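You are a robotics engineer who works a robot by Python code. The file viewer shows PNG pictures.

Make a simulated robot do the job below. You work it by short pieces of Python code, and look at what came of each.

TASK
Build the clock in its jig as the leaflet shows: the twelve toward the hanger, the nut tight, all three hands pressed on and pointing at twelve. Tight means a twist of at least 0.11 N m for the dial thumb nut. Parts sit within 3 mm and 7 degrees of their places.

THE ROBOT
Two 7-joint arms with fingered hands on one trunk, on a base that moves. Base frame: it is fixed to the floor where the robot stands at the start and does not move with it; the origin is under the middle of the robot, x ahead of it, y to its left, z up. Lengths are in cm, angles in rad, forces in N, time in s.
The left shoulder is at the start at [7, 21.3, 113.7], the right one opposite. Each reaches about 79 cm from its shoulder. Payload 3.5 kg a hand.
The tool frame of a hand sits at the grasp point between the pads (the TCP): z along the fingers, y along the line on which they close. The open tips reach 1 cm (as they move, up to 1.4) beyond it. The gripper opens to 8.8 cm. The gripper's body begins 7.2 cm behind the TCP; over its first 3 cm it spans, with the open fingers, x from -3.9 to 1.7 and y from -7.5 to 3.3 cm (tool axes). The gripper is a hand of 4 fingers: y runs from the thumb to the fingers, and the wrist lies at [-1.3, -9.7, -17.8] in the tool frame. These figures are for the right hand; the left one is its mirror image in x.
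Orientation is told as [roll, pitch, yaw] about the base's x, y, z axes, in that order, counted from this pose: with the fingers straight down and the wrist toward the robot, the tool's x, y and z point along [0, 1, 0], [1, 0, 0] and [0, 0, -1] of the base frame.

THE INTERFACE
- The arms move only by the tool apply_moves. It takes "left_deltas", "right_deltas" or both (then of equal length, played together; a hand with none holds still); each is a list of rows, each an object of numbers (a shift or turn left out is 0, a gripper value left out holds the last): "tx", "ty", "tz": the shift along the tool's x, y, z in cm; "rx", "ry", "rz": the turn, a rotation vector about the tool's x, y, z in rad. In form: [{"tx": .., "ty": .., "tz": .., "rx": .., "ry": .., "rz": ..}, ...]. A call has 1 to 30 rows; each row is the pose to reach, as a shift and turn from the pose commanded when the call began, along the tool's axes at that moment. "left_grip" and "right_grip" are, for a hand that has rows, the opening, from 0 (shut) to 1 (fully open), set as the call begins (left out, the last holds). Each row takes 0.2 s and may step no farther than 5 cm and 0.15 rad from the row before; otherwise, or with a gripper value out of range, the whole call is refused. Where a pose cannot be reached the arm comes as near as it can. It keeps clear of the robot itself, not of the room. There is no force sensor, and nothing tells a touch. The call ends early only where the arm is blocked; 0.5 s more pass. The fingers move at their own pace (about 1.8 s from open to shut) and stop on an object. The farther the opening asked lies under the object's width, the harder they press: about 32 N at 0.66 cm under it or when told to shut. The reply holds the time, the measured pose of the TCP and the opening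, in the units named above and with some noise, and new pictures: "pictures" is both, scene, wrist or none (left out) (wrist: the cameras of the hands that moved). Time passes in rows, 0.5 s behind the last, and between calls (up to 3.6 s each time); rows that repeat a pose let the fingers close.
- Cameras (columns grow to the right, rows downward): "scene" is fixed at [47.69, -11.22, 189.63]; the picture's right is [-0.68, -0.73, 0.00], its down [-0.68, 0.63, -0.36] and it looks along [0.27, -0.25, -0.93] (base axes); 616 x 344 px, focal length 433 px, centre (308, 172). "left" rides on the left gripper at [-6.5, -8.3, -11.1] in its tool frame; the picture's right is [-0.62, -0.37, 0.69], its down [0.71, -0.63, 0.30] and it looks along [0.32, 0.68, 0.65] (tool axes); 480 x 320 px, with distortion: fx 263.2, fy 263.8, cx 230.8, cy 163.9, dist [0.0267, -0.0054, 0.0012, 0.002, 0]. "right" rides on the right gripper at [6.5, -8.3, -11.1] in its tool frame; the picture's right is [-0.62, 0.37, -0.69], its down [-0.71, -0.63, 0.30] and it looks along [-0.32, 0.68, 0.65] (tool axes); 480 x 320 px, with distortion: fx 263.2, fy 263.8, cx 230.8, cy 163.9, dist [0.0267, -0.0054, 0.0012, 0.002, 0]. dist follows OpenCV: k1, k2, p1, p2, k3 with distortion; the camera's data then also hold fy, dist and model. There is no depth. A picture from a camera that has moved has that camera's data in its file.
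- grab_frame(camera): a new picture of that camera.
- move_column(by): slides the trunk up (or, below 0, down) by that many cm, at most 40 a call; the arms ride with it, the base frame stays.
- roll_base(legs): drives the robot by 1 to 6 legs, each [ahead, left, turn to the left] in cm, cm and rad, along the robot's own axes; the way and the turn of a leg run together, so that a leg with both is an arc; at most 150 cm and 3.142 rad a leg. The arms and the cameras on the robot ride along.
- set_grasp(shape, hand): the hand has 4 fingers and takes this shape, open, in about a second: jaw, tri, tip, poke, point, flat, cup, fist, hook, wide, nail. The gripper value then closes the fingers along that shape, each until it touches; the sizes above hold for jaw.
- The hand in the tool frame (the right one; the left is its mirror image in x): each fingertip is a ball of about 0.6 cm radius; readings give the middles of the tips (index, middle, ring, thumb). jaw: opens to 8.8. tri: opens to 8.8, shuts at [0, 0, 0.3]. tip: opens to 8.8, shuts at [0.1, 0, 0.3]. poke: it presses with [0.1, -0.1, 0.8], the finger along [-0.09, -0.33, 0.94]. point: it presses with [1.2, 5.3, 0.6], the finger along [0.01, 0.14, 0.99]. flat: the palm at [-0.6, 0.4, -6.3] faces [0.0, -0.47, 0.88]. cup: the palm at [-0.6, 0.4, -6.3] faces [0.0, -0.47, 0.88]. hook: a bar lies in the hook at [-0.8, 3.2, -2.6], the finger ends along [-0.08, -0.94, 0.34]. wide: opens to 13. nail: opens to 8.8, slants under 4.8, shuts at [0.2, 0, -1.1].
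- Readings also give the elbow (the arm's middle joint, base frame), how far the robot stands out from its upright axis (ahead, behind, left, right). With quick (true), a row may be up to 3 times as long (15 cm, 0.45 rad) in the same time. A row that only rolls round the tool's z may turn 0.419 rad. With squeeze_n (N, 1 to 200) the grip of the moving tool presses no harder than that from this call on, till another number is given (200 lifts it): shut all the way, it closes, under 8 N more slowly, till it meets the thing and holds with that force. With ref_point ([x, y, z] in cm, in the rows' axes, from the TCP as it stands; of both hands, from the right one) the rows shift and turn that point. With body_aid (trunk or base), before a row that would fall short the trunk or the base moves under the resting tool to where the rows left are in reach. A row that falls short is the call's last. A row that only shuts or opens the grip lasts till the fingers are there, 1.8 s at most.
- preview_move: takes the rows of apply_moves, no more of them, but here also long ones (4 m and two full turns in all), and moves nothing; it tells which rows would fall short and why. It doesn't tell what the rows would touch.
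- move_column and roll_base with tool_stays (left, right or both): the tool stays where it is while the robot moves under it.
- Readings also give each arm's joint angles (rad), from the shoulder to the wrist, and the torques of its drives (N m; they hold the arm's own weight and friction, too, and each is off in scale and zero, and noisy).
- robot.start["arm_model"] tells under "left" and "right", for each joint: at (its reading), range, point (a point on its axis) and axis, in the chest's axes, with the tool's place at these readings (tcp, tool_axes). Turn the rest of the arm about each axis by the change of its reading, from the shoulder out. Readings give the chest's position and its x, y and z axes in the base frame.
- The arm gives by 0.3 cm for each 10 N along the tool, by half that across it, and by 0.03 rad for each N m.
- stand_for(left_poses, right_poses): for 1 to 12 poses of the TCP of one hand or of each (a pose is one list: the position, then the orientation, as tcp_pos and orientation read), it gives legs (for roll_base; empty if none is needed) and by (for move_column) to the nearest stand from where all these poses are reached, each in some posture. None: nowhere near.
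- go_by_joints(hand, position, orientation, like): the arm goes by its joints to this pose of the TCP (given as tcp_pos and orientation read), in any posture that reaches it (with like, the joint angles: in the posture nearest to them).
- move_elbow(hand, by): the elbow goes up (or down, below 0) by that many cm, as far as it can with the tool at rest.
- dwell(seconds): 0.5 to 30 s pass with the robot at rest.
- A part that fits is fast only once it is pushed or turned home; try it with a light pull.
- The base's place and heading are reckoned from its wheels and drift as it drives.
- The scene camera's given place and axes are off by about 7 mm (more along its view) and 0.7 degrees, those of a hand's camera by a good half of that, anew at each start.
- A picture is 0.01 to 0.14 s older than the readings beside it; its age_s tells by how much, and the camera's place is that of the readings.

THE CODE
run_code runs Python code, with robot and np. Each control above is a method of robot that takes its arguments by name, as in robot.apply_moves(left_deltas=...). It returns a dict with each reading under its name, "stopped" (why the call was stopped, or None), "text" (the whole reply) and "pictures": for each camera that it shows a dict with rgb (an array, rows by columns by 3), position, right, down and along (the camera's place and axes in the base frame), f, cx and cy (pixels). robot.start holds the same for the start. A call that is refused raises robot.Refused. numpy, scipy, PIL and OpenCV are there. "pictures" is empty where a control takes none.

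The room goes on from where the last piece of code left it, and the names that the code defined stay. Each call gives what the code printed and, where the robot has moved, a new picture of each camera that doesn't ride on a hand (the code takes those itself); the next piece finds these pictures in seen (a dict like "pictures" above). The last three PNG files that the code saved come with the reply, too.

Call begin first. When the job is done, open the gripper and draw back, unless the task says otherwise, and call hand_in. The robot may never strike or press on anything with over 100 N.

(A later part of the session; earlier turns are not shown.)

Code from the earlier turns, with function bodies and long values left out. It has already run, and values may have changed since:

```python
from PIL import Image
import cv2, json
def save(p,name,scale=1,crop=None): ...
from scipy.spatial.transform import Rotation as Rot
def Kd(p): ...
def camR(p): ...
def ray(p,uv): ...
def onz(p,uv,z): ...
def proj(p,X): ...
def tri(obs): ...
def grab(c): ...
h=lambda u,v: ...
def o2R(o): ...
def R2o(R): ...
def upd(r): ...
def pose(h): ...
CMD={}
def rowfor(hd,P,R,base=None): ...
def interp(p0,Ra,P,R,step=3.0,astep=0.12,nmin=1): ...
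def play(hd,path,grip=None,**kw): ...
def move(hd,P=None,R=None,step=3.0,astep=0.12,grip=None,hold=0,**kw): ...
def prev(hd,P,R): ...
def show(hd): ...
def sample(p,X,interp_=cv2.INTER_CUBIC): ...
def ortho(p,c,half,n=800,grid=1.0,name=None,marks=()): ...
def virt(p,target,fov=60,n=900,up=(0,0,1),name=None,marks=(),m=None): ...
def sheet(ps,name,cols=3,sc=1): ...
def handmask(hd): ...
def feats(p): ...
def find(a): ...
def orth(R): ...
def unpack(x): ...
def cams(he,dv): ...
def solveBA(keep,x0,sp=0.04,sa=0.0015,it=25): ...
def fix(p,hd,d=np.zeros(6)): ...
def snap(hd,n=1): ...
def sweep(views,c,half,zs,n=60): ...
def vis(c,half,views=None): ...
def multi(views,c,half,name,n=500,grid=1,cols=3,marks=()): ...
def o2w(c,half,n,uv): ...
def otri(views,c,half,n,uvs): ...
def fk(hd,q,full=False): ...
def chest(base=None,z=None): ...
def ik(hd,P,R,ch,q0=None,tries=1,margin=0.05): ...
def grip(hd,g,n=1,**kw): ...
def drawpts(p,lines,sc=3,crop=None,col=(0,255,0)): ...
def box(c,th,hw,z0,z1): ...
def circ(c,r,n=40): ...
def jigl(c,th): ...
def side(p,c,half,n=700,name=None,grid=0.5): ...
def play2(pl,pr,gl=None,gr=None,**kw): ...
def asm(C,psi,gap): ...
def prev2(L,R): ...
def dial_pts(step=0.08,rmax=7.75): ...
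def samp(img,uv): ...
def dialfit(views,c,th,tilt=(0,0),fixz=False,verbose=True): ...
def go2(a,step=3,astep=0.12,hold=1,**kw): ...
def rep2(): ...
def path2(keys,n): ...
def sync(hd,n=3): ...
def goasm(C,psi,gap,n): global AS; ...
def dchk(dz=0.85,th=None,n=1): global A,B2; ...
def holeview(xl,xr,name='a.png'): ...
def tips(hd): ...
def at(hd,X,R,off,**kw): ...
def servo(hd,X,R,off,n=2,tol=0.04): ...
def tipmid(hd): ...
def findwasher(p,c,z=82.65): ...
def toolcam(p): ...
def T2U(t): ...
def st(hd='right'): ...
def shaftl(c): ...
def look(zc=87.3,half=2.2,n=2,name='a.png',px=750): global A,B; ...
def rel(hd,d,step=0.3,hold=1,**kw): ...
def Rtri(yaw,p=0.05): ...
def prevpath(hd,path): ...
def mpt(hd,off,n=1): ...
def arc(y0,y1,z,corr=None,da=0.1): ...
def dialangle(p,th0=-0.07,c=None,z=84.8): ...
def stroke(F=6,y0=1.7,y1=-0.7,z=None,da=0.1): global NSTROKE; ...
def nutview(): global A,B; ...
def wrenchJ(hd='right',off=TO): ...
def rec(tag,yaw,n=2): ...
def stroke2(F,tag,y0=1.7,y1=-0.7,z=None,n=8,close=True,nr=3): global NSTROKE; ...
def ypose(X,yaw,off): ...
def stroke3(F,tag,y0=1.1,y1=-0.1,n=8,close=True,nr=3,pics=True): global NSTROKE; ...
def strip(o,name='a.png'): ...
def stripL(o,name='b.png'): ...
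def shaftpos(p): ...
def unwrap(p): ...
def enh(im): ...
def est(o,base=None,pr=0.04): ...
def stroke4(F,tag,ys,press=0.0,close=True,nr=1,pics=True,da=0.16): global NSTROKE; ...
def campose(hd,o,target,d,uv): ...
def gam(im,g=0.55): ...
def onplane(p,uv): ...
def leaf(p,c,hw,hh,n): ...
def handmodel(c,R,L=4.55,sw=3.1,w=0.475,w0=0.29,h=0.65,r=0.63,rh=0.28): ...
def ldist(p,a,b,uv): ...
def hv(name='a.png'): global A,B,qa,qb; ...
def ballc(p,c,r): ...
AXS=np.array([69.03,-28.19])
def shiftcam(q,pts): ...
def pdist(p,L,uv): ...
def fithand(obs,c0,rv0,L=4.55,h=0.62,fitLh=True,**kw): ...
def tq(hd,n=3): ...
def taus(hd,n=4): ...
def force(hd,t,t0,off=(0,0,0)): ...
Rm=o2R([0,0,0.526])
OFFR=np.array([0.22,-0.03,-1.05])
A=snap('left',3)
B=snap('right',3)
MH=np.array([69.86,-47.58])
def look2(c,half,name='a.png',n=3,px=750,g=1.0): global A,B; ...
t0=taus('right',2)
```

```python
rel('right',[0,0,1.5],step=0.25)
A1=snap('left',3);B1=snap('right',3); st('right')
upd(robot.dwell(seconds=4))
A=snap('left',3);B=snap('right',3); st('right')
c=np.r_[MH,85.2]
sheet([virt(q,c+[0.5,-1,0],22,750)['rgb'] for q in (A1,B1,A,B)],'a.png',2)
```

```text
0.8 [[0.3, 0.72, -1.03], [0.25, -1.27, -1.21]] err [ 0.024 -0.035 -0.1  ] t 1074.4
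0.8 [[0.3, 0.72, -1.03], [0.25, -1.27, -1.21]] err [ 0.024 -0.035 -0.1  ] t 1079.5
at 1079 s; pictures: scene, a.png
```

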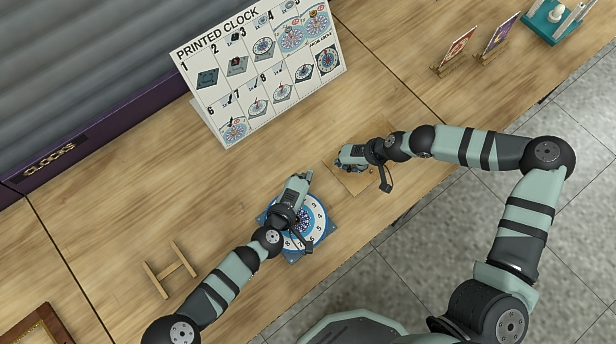

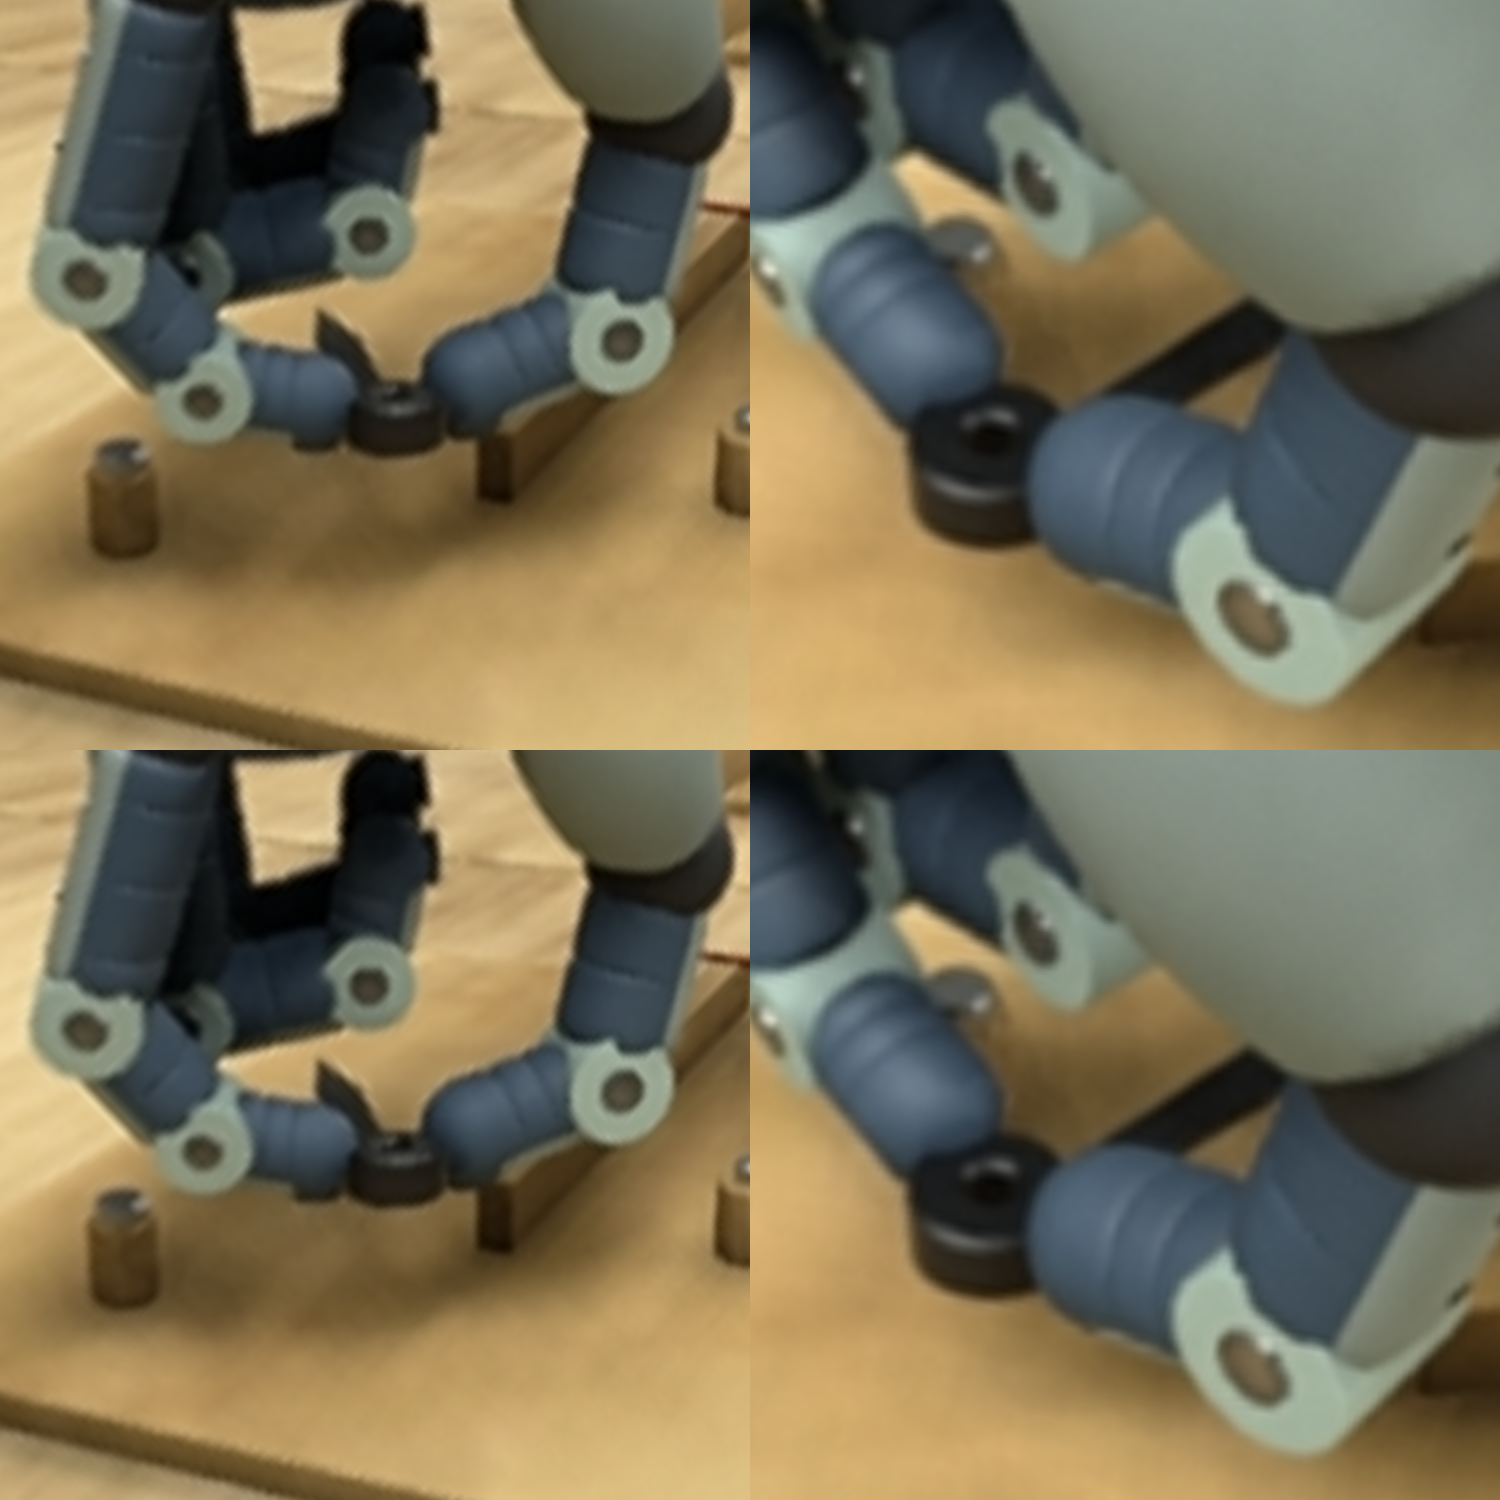

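```python
T=np.r_[AXS,87.8]
P1,R1,C=campose('left',[0,-0.65,-0.95],T+[1.5,0,0],22,(350,105)); print(P1,C,prev('left',P1,R1))
rel('left',[0,0,3],step=1.5,hold=0)
move('left',P1+[0,0,4],R1,step=2); move('left',P1,R1,step=1.5,hold=1)
RB=np.array([0.45,-0.25,-0.33])  # hub bottom in the right tool
at('right',np.r_[MH,90.3],Rm,RB,step=0.6)
Rs=o2R([0,0,1.53])
Pg=np.r_[AXS,90.3]-Rs@RB
print(prev('right',Pg,Rs))
move('right',Pg,Rs,step=1.0,astep=0.06,hold=1); st('right')
at('right',np.r_[AXS,89.2],Rs,RB,step=0.3,hold=1)
A=snap('left',3);B=snap('right',3); st('right')
qA0=virt(A,[71.5,-28.3,88.2],28,1200,name='a.png',m=700); qB0=virt(B,[69.8,-28.3,89],28,1000,name='b.png')
```

```text
[ 73.039 -16.964  90.246] [60.211 -9.767 93.974] every row is in reach
left fingertips at the last pose, as now bent (base frame): [[73.4, -17.8, 92.2], [72.1, -14.4, 93.1], [72.8, -13.1, 93.5], [71.6, -15.3, 89.8]]
every row is in reach
right fingertips at the last pose, as now bent (base frame): [[69.3, -27.1, 90.8], [70.2, -28.2, 94.3], [71.6, -28.4, 94.9], [69.2, -29.2, 90.9]]
0.74 [[0.3, 0.84, -1.01], [0.25, -1.18, -1.19]] err [0.07  0.079 0.06 ] t 1091.2
0.74 [[0.3, 0.84, -1.01], [0.25, -1.18, -1.19]] err [ 0.03   0.019 -0.09 ] t 1093.6
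at 1094 s; pictures: scene, a.png, b.png
```

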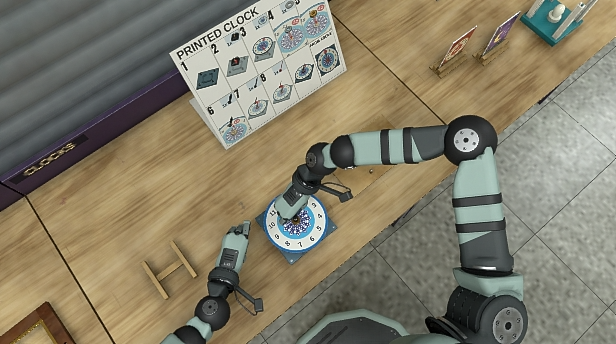

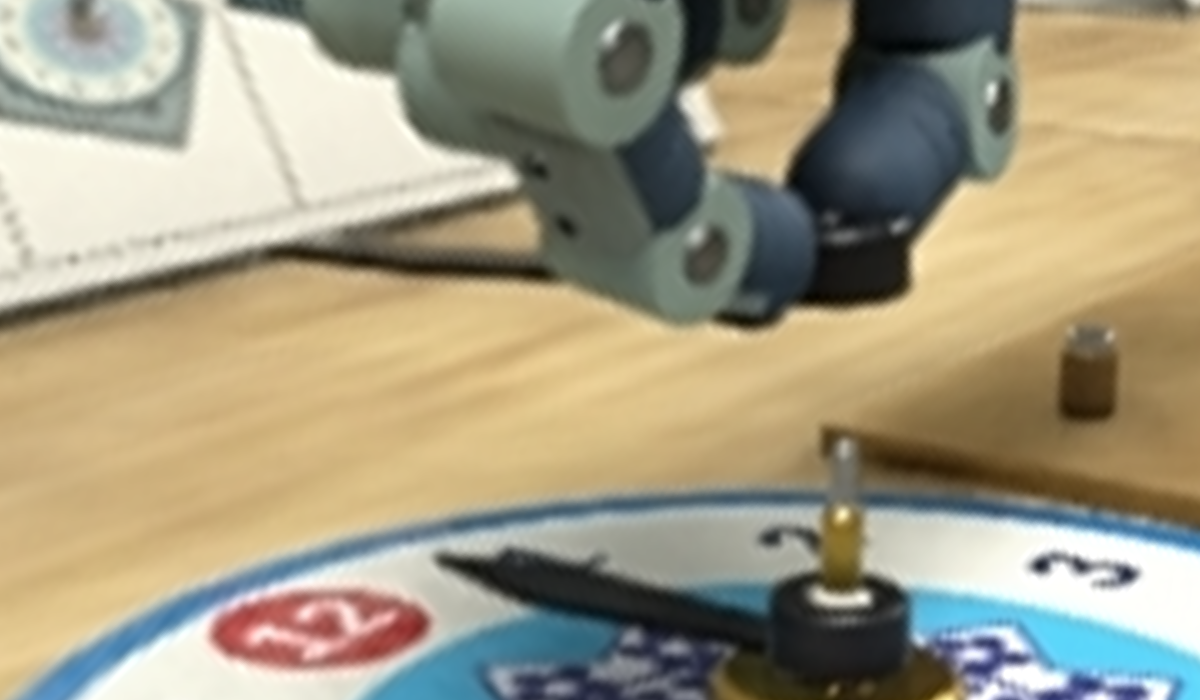

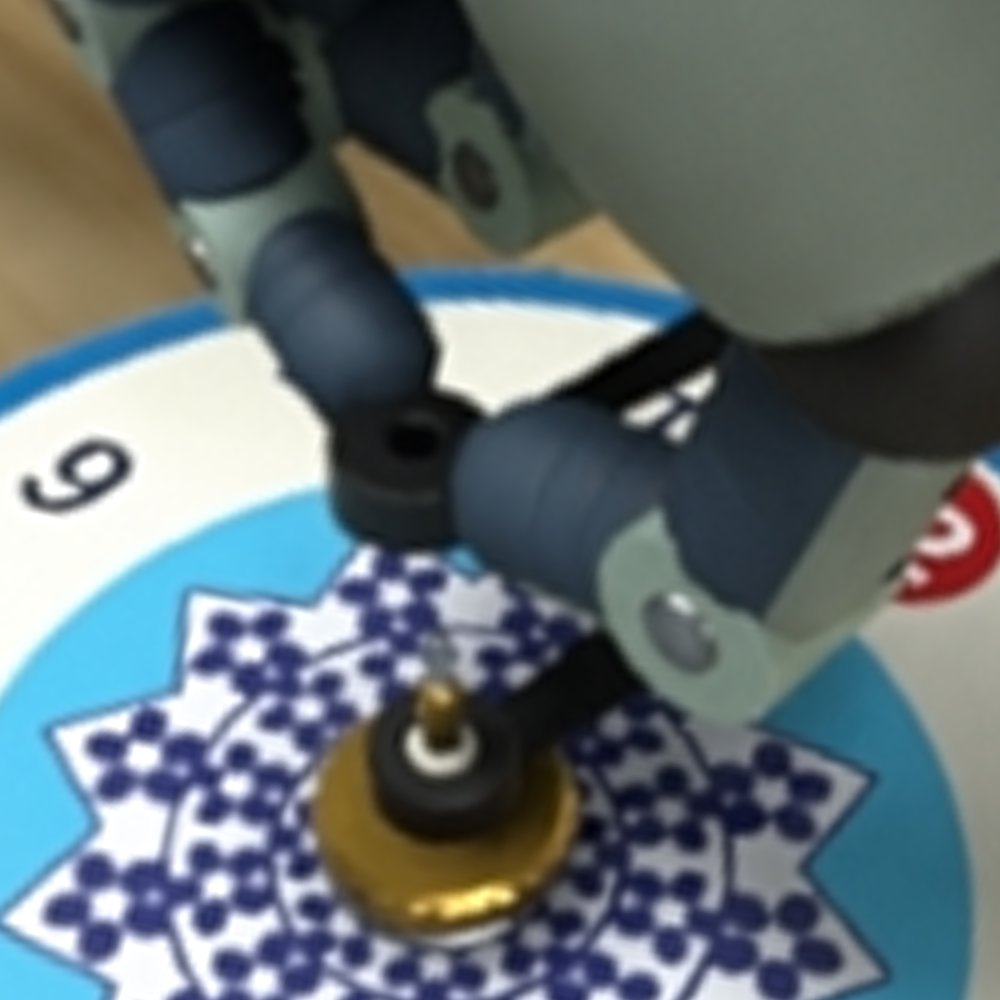

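```python
A0=A;B0=B
P2,R2,C=campose('left',[0,-0.65,-0.25],T,18.5,(347,95)); print(P2,C,prev('left',P2,R2))
move('left',[71,-16.5,89.5],[0,-0.65,-0.6],step=1.5); move('left',P2,R2,step=1.2,hold=1)
A=snap('left',3);B=snap('right',3); st('right')
qA=virt(A,[70,-28.3,88],24,1200,m=800); Image.fromarray(gam(qA['rgb'],0.7)).save('a.png')
Image.fromarray(gam(qA0['rgb'],0.7)).save('b.png');Image.fromarray(gam(qB0['rgb'],0.55)).save('c.png')
```

```text
[ 66.831 -18.828  88.713] [ 52.383 -21.587  92.441] every row is in reach
left fingertips at the last pose, as now bent (base frame): [[67.6, -19.3, 90.6], [64.4, -17.5, 91.6], [64.1, -16.0, 91.9], [64.6, -18.5, 88.2]]
0.74 [[0.3, 0.84, -1.01], [0.25, -1.18, -1.19]] err [-0.05  -0.091 -0.23 ] t 1099.8
at 1100 s; pictures: scene, a.png, b.png, c.png
```

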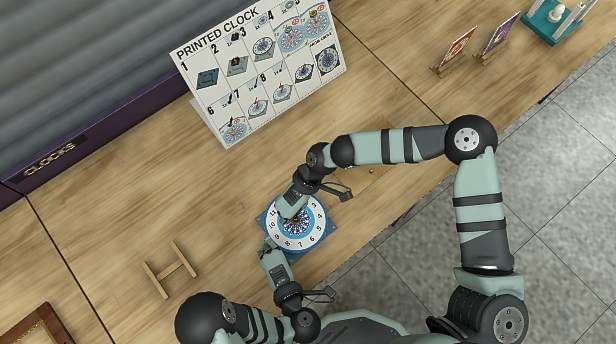

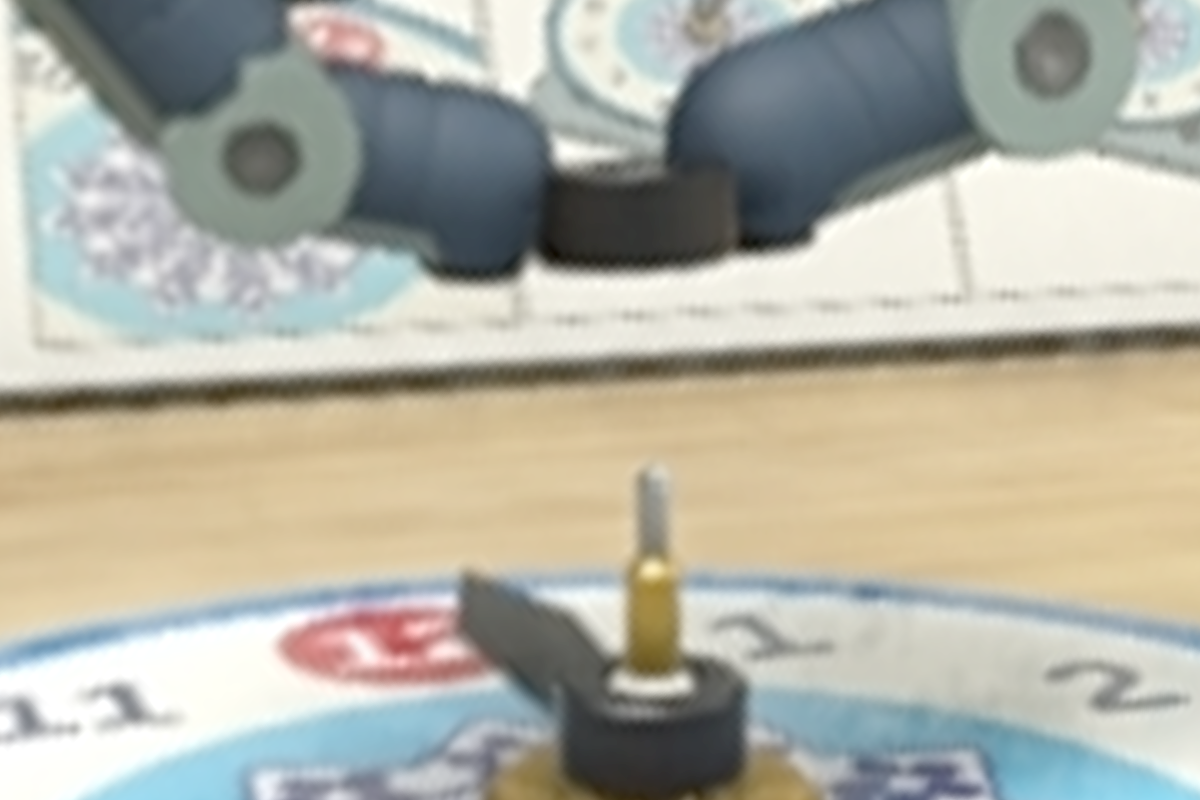

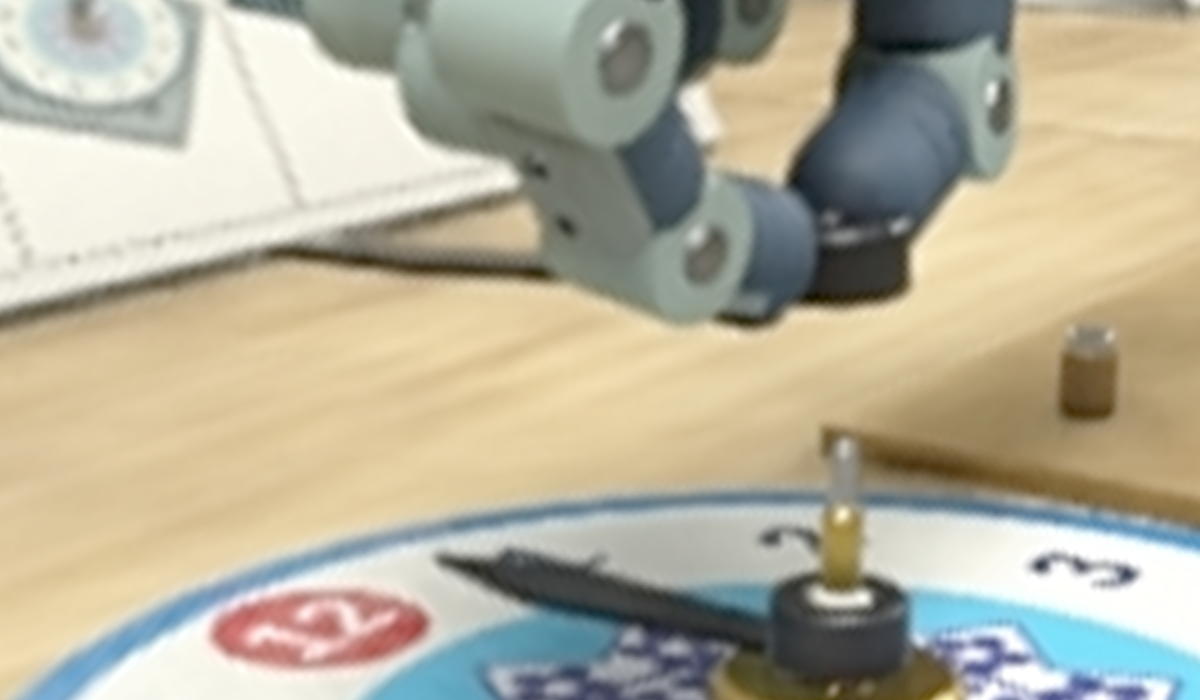

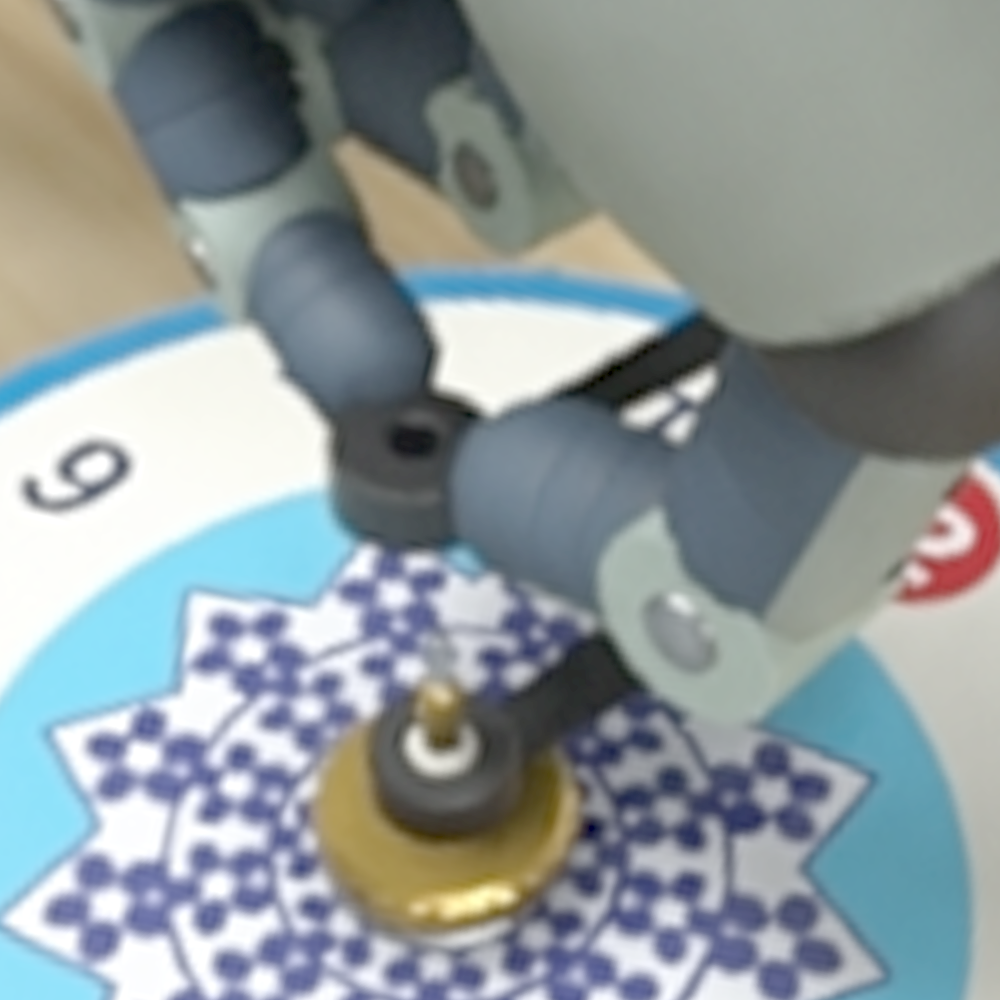

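```python
qA2,s1=shiftcam(qA,[(np.r_[AXS,87.89],(653,465)),(np.r_[AXS,86.41],(653,683))])
qA02,s2=shiftcam(qA0,[(np.r_[AXS,87.89],(846,440)),(np.r_[AXS,86.41],(840,597))])
qB02,s3=shiftcam(qB0,[(np.r_[AXS,87.21],(437,693)),(np.r_[AXS,86.41],(441,747))]); print(s1,s2,s3)
obs=[(qA2,1,u) for u in[(550,174),(600,163),(650,160),(640,176),(735,170)]]+[(qA2,0,u) for u in[(542,258),(600,268),(680,264),(738,250)]]
obs+=[(qA02,'tip',(272,249))]+[(qA02,0,u) for u in[(820,304),(870,302),(910,288)]]+[(qA02,1,u) for u in[(910,230),(860,240)]]
obs+=[(qB02,1,u) for u in[(332,445),(360,403),(420,391),(470,403),(350,480),(410,497)]]+[(qB02,0,u) for u in[(334,500),(360,536),(410,550),(445,546)]]+[(qB02,4,u) for u in[(540,395),(620,353),(700,312),(615,407),(715,362)]]
MK=dict(sw=4.7,w=0.39,w0=0.24,r=0.61,rh=0.18)
x,res,m=fithand(obs,[68.95,-28.2,89.2],[0,0.07,0.0],L=6.55,h=0.6,**MK); print(x,res.round(0))
Rf=Rot.from_rotvec(x[3:6]).as_matrix(); print(Rf)
f=lambda q:cv2.resize(drawpts(dict(q,rgb=gam(q['rgb'],0.6)),m,1),None,fx=0.8,fy=0.8)
sheet([f(qA2)[:500,:800],f(qA02)[:500,100:900],f(qB02)[150:650,:800]],'a.png',2)
```

```text
[-0.106 -0.107] [-0.108 -0.139] [-0.136 -0.025]
[ 69.047 -28.001  89.31   -0.03    0.07   -0.024   6.398   0.534] [ 2.  3.  2.  2. 19.  2.  5.  7. 17. -3. -2.  2.  3.  3.  8.  3.  1.  6.  5.  5.  4. 11.  1.  8. 11. 12.  3.  2.  7. 11.  4. -6. -4.]
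[[ 0.997  0.023  0.07 ]
 [-0.025  0.999  0.029]
 [-0.07  -0.031  0.997]]
at 1100 s; pictures: a.png
```

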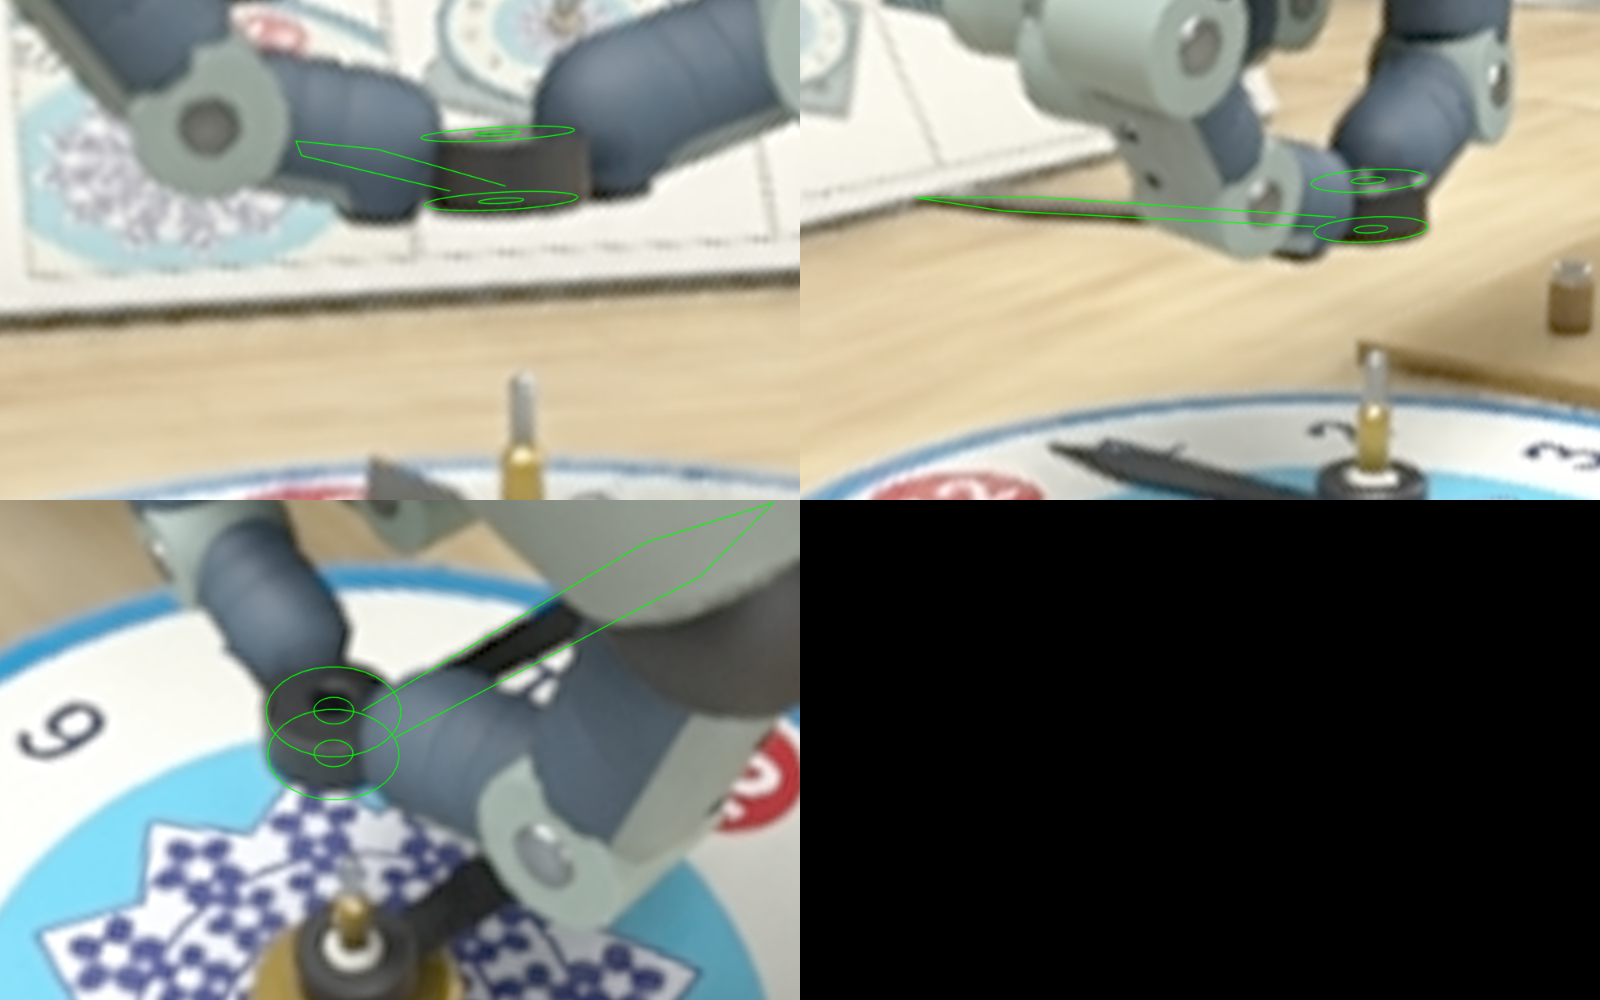

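```python
c=np.array([69.05,-28.06,89.28]); Rt=Rot.from_euler('z',-0.04).as_matrix(); dR=Rt@Rf.T
P0,R0=CMD['right']; RB2=R0.T@(c-P0); Rs2=dR@R0; print(RB2,R2o(Rs2))
path=[]
for s_ in np.linspace(0,1,7)[1:]:
    Rr=Rot.from_rotvec(Rot.from_matrix(dR).as_rotvec()*s_).as_matrix()@R0; cs=c+(np.r_[AXS,88.35]-c)*s_
    path.append((cs-Rr@RB2,Rr))
play('right',path+[path[-1]])
look2(np.r_[AXS,87.8],1.8,g=0.7); st('right')
```

```text
[ 0.435 -0.119 -0.41 ] [-0.069 -0.032  1.515]
left right dir [-0.366 -0.93 ]; right right dir [ 0.742 -0.671]; 
0.74 [[0.3, 0.84, -1.01], [0.25, -1.18, -1.19]] err [ 0.101  0.015 -0.145] t 1102.8
at 1103 s; pictures: scene, a.png
```

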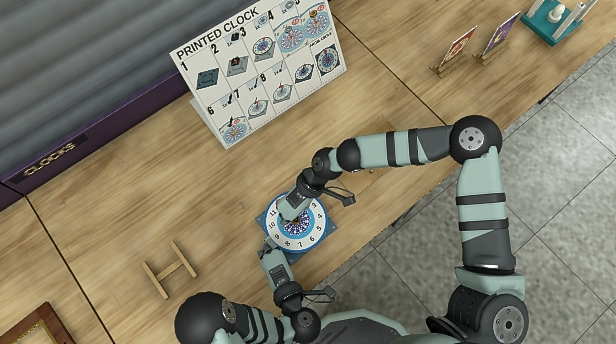

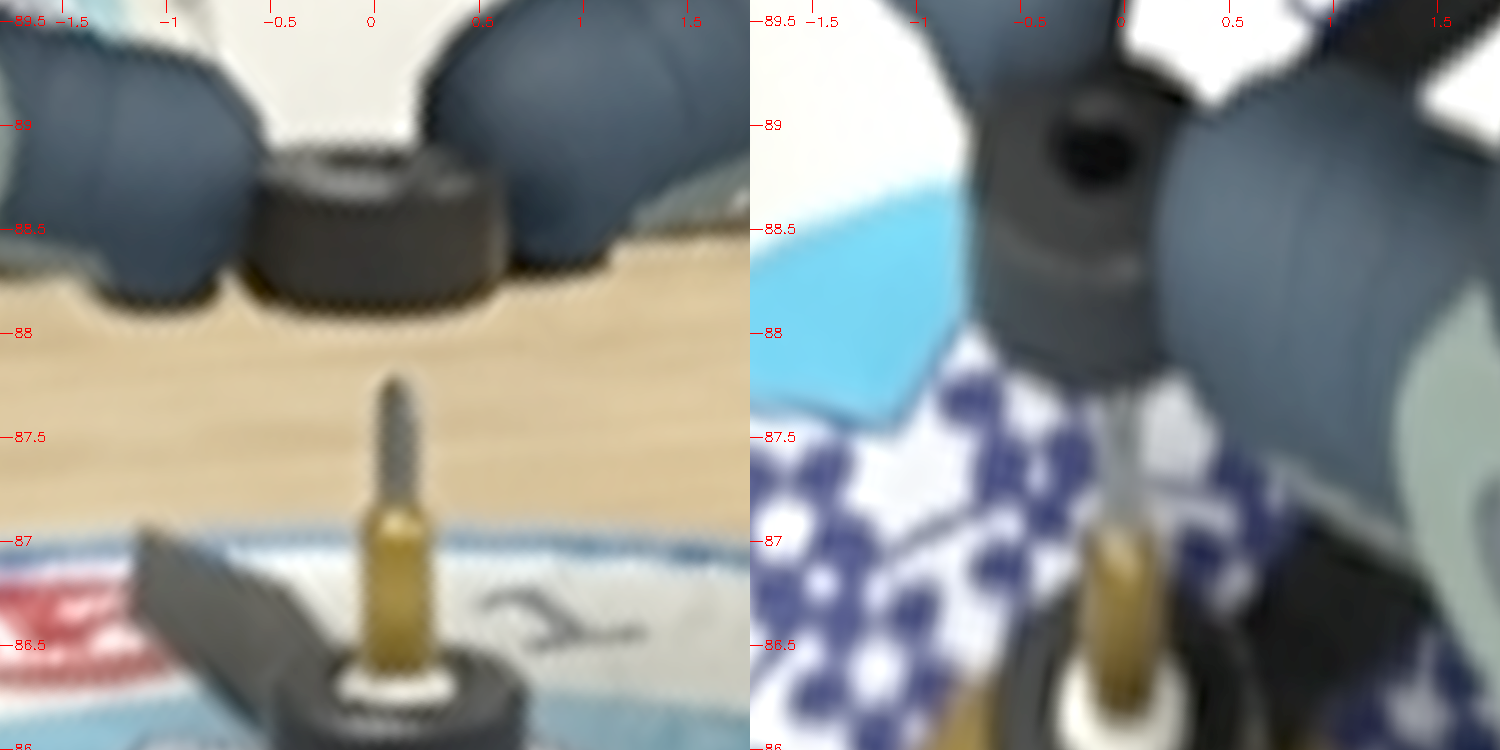

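```python
def solve2(a,b):
    M=[]
    for p in(A,B):
        v=np.r_[AXS,0]-p['position'];v[2]=0;v/=np.linalg.norm(v); M.append([v[1],-v[0]])
    return np.linalg.solve(np.array(M),[a,b])
d=solve2(0.095,0.11);print(d)
rel('right',np.r_[d,-0.2],step=0.08)
look2(np.r_[AXS,87.7],1.6,g=0.7); st('right')
```

```text
[ 0.041 -0.118]
left right dir [-0.366 -0.93 ]; right right dir [ 0.754 -0.657]; 
0.74 [[0.3, 0.84, -1.01], [0.25, -1.18, -1.19]] err [-0.051 -0.057 -0.125] t 1104.7
at 1105 s; pictures: scene, a.png
```

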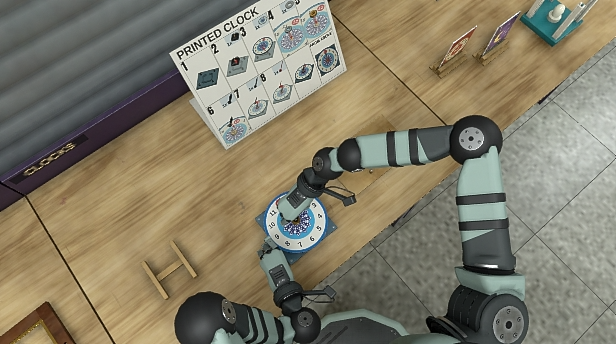

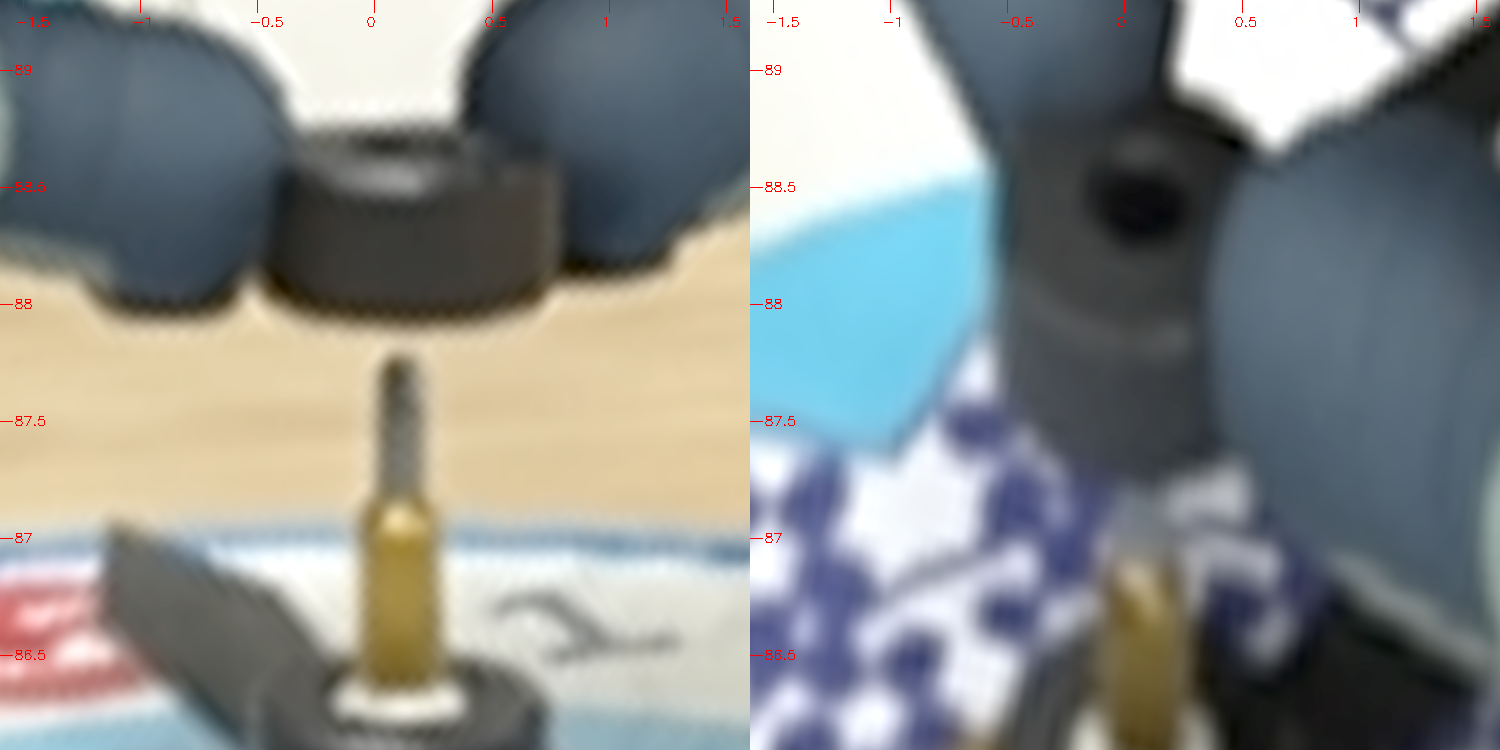

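```python
d=solve2(-0.03,0.0)
t0=taus('right',2)
rel('right',np.r_[d,-0.6],step=0.1)
print(force('right',taus('right',2),t0))
look2(np.r_[AXS,87.4],1.6,g=0.7); st('right')
```

```text
[-0.709 -1.185  1.255]
left right dir [-0.366 -0.93 ]; right right dir [ 0.751 -0.661]; 
0.74 [[0.3, 0.84, -1.01], [0.25, -1.18, -1.19]] err [ 0.069  0.089 -0.065] t 1109.5
at 1109 s; pictures: scene, a.png
```

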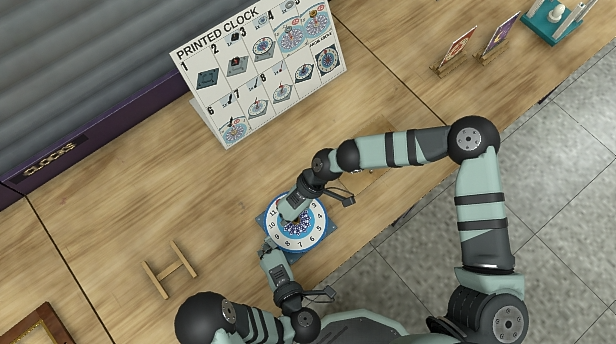

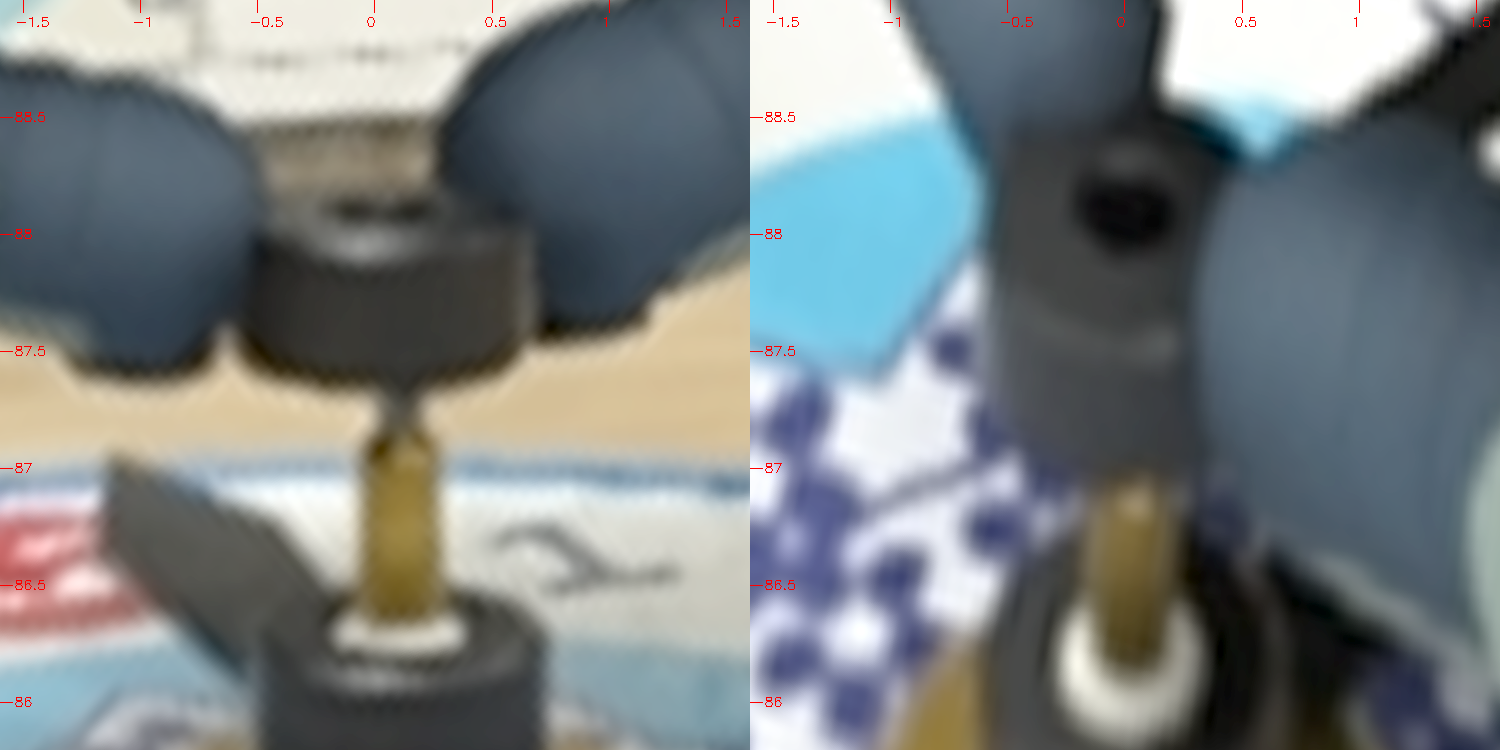

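```python
d=solve2(0.03,0.02)
t0=taus('right',2)
rel('right',np.r_[d,-0.15],step=0.06,hold=0)
rel('right',[0,0,-0.35],step=0.06)
print(force('right',taus('right',2),t0))
look2(np.r_[AXS,87.2],1.6,g=0.7); st('right')
```

```text
[-0.184 -0.131  0.175]
left right dir [-0.367 -0.93 ]; right right dir [ 0.75  -0.662]; 
0.75 [[0.31, 0.79, -1.06], [0.25, -1.18, -1.19]] err [-0.11  -0.019 -0.235] t 1115.2
at 1115 s; pictures: scene, a.png
```

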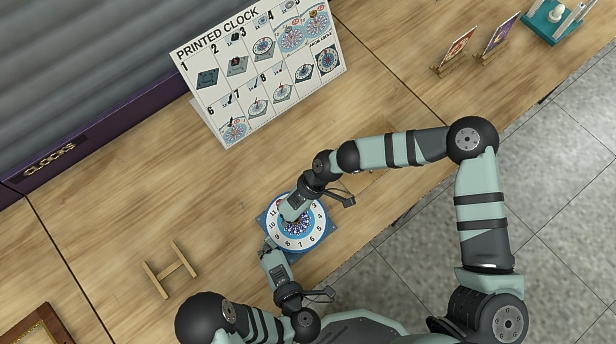

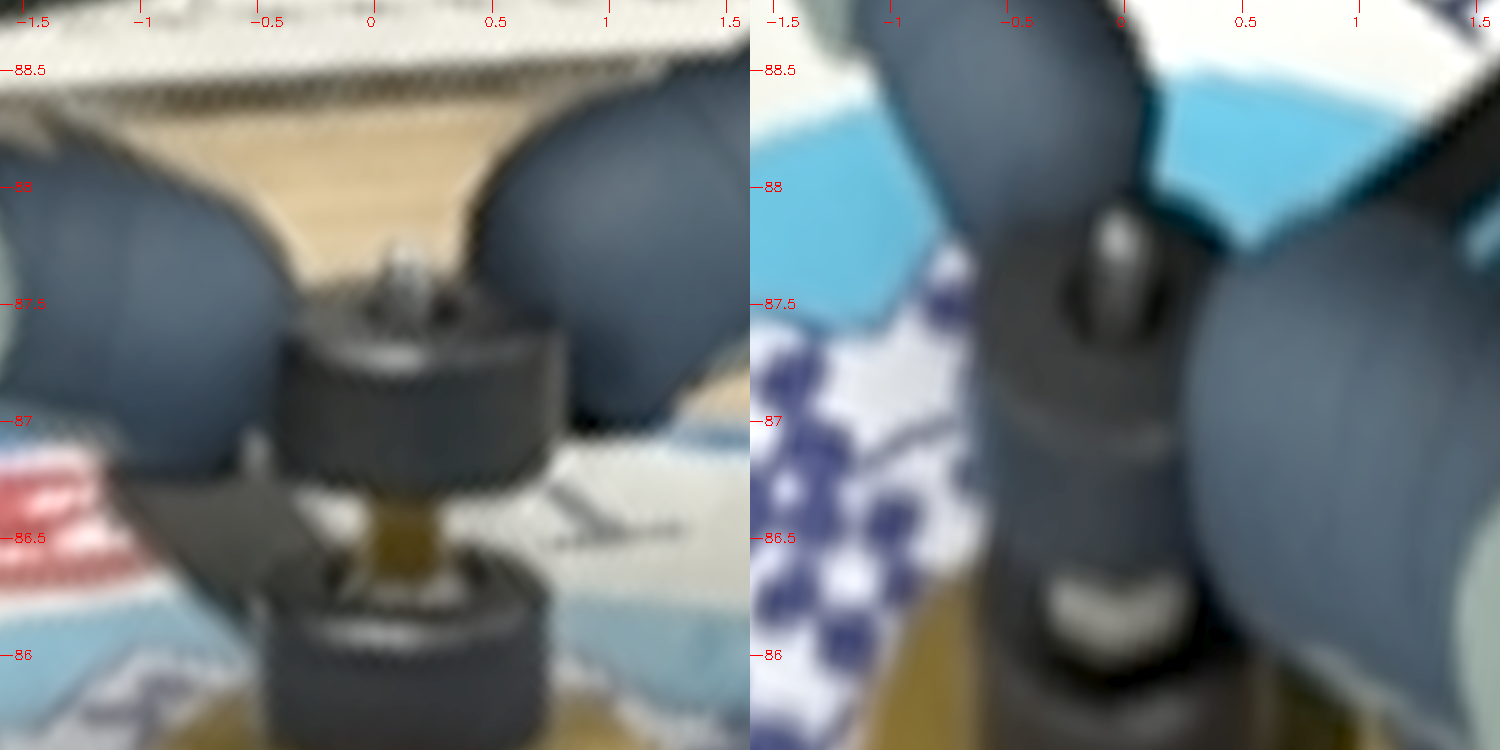

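```python
c=np.r_[AXS,86.95]
o1=ortho(B,[71,-28.3,86.98],3.5,800,grid=0.5); o2=ortho(B,[71,-28.3,85.87],3.5,800,grid=0.5)
sheet([gam(o1,0.55),gam(o2,0.55)],'a.png',2)
virt(A,[70,-28.3,87],24,1200,m=800,name='b.png');
```

```text
at 1115 s; pictures: a.png, b.png
```

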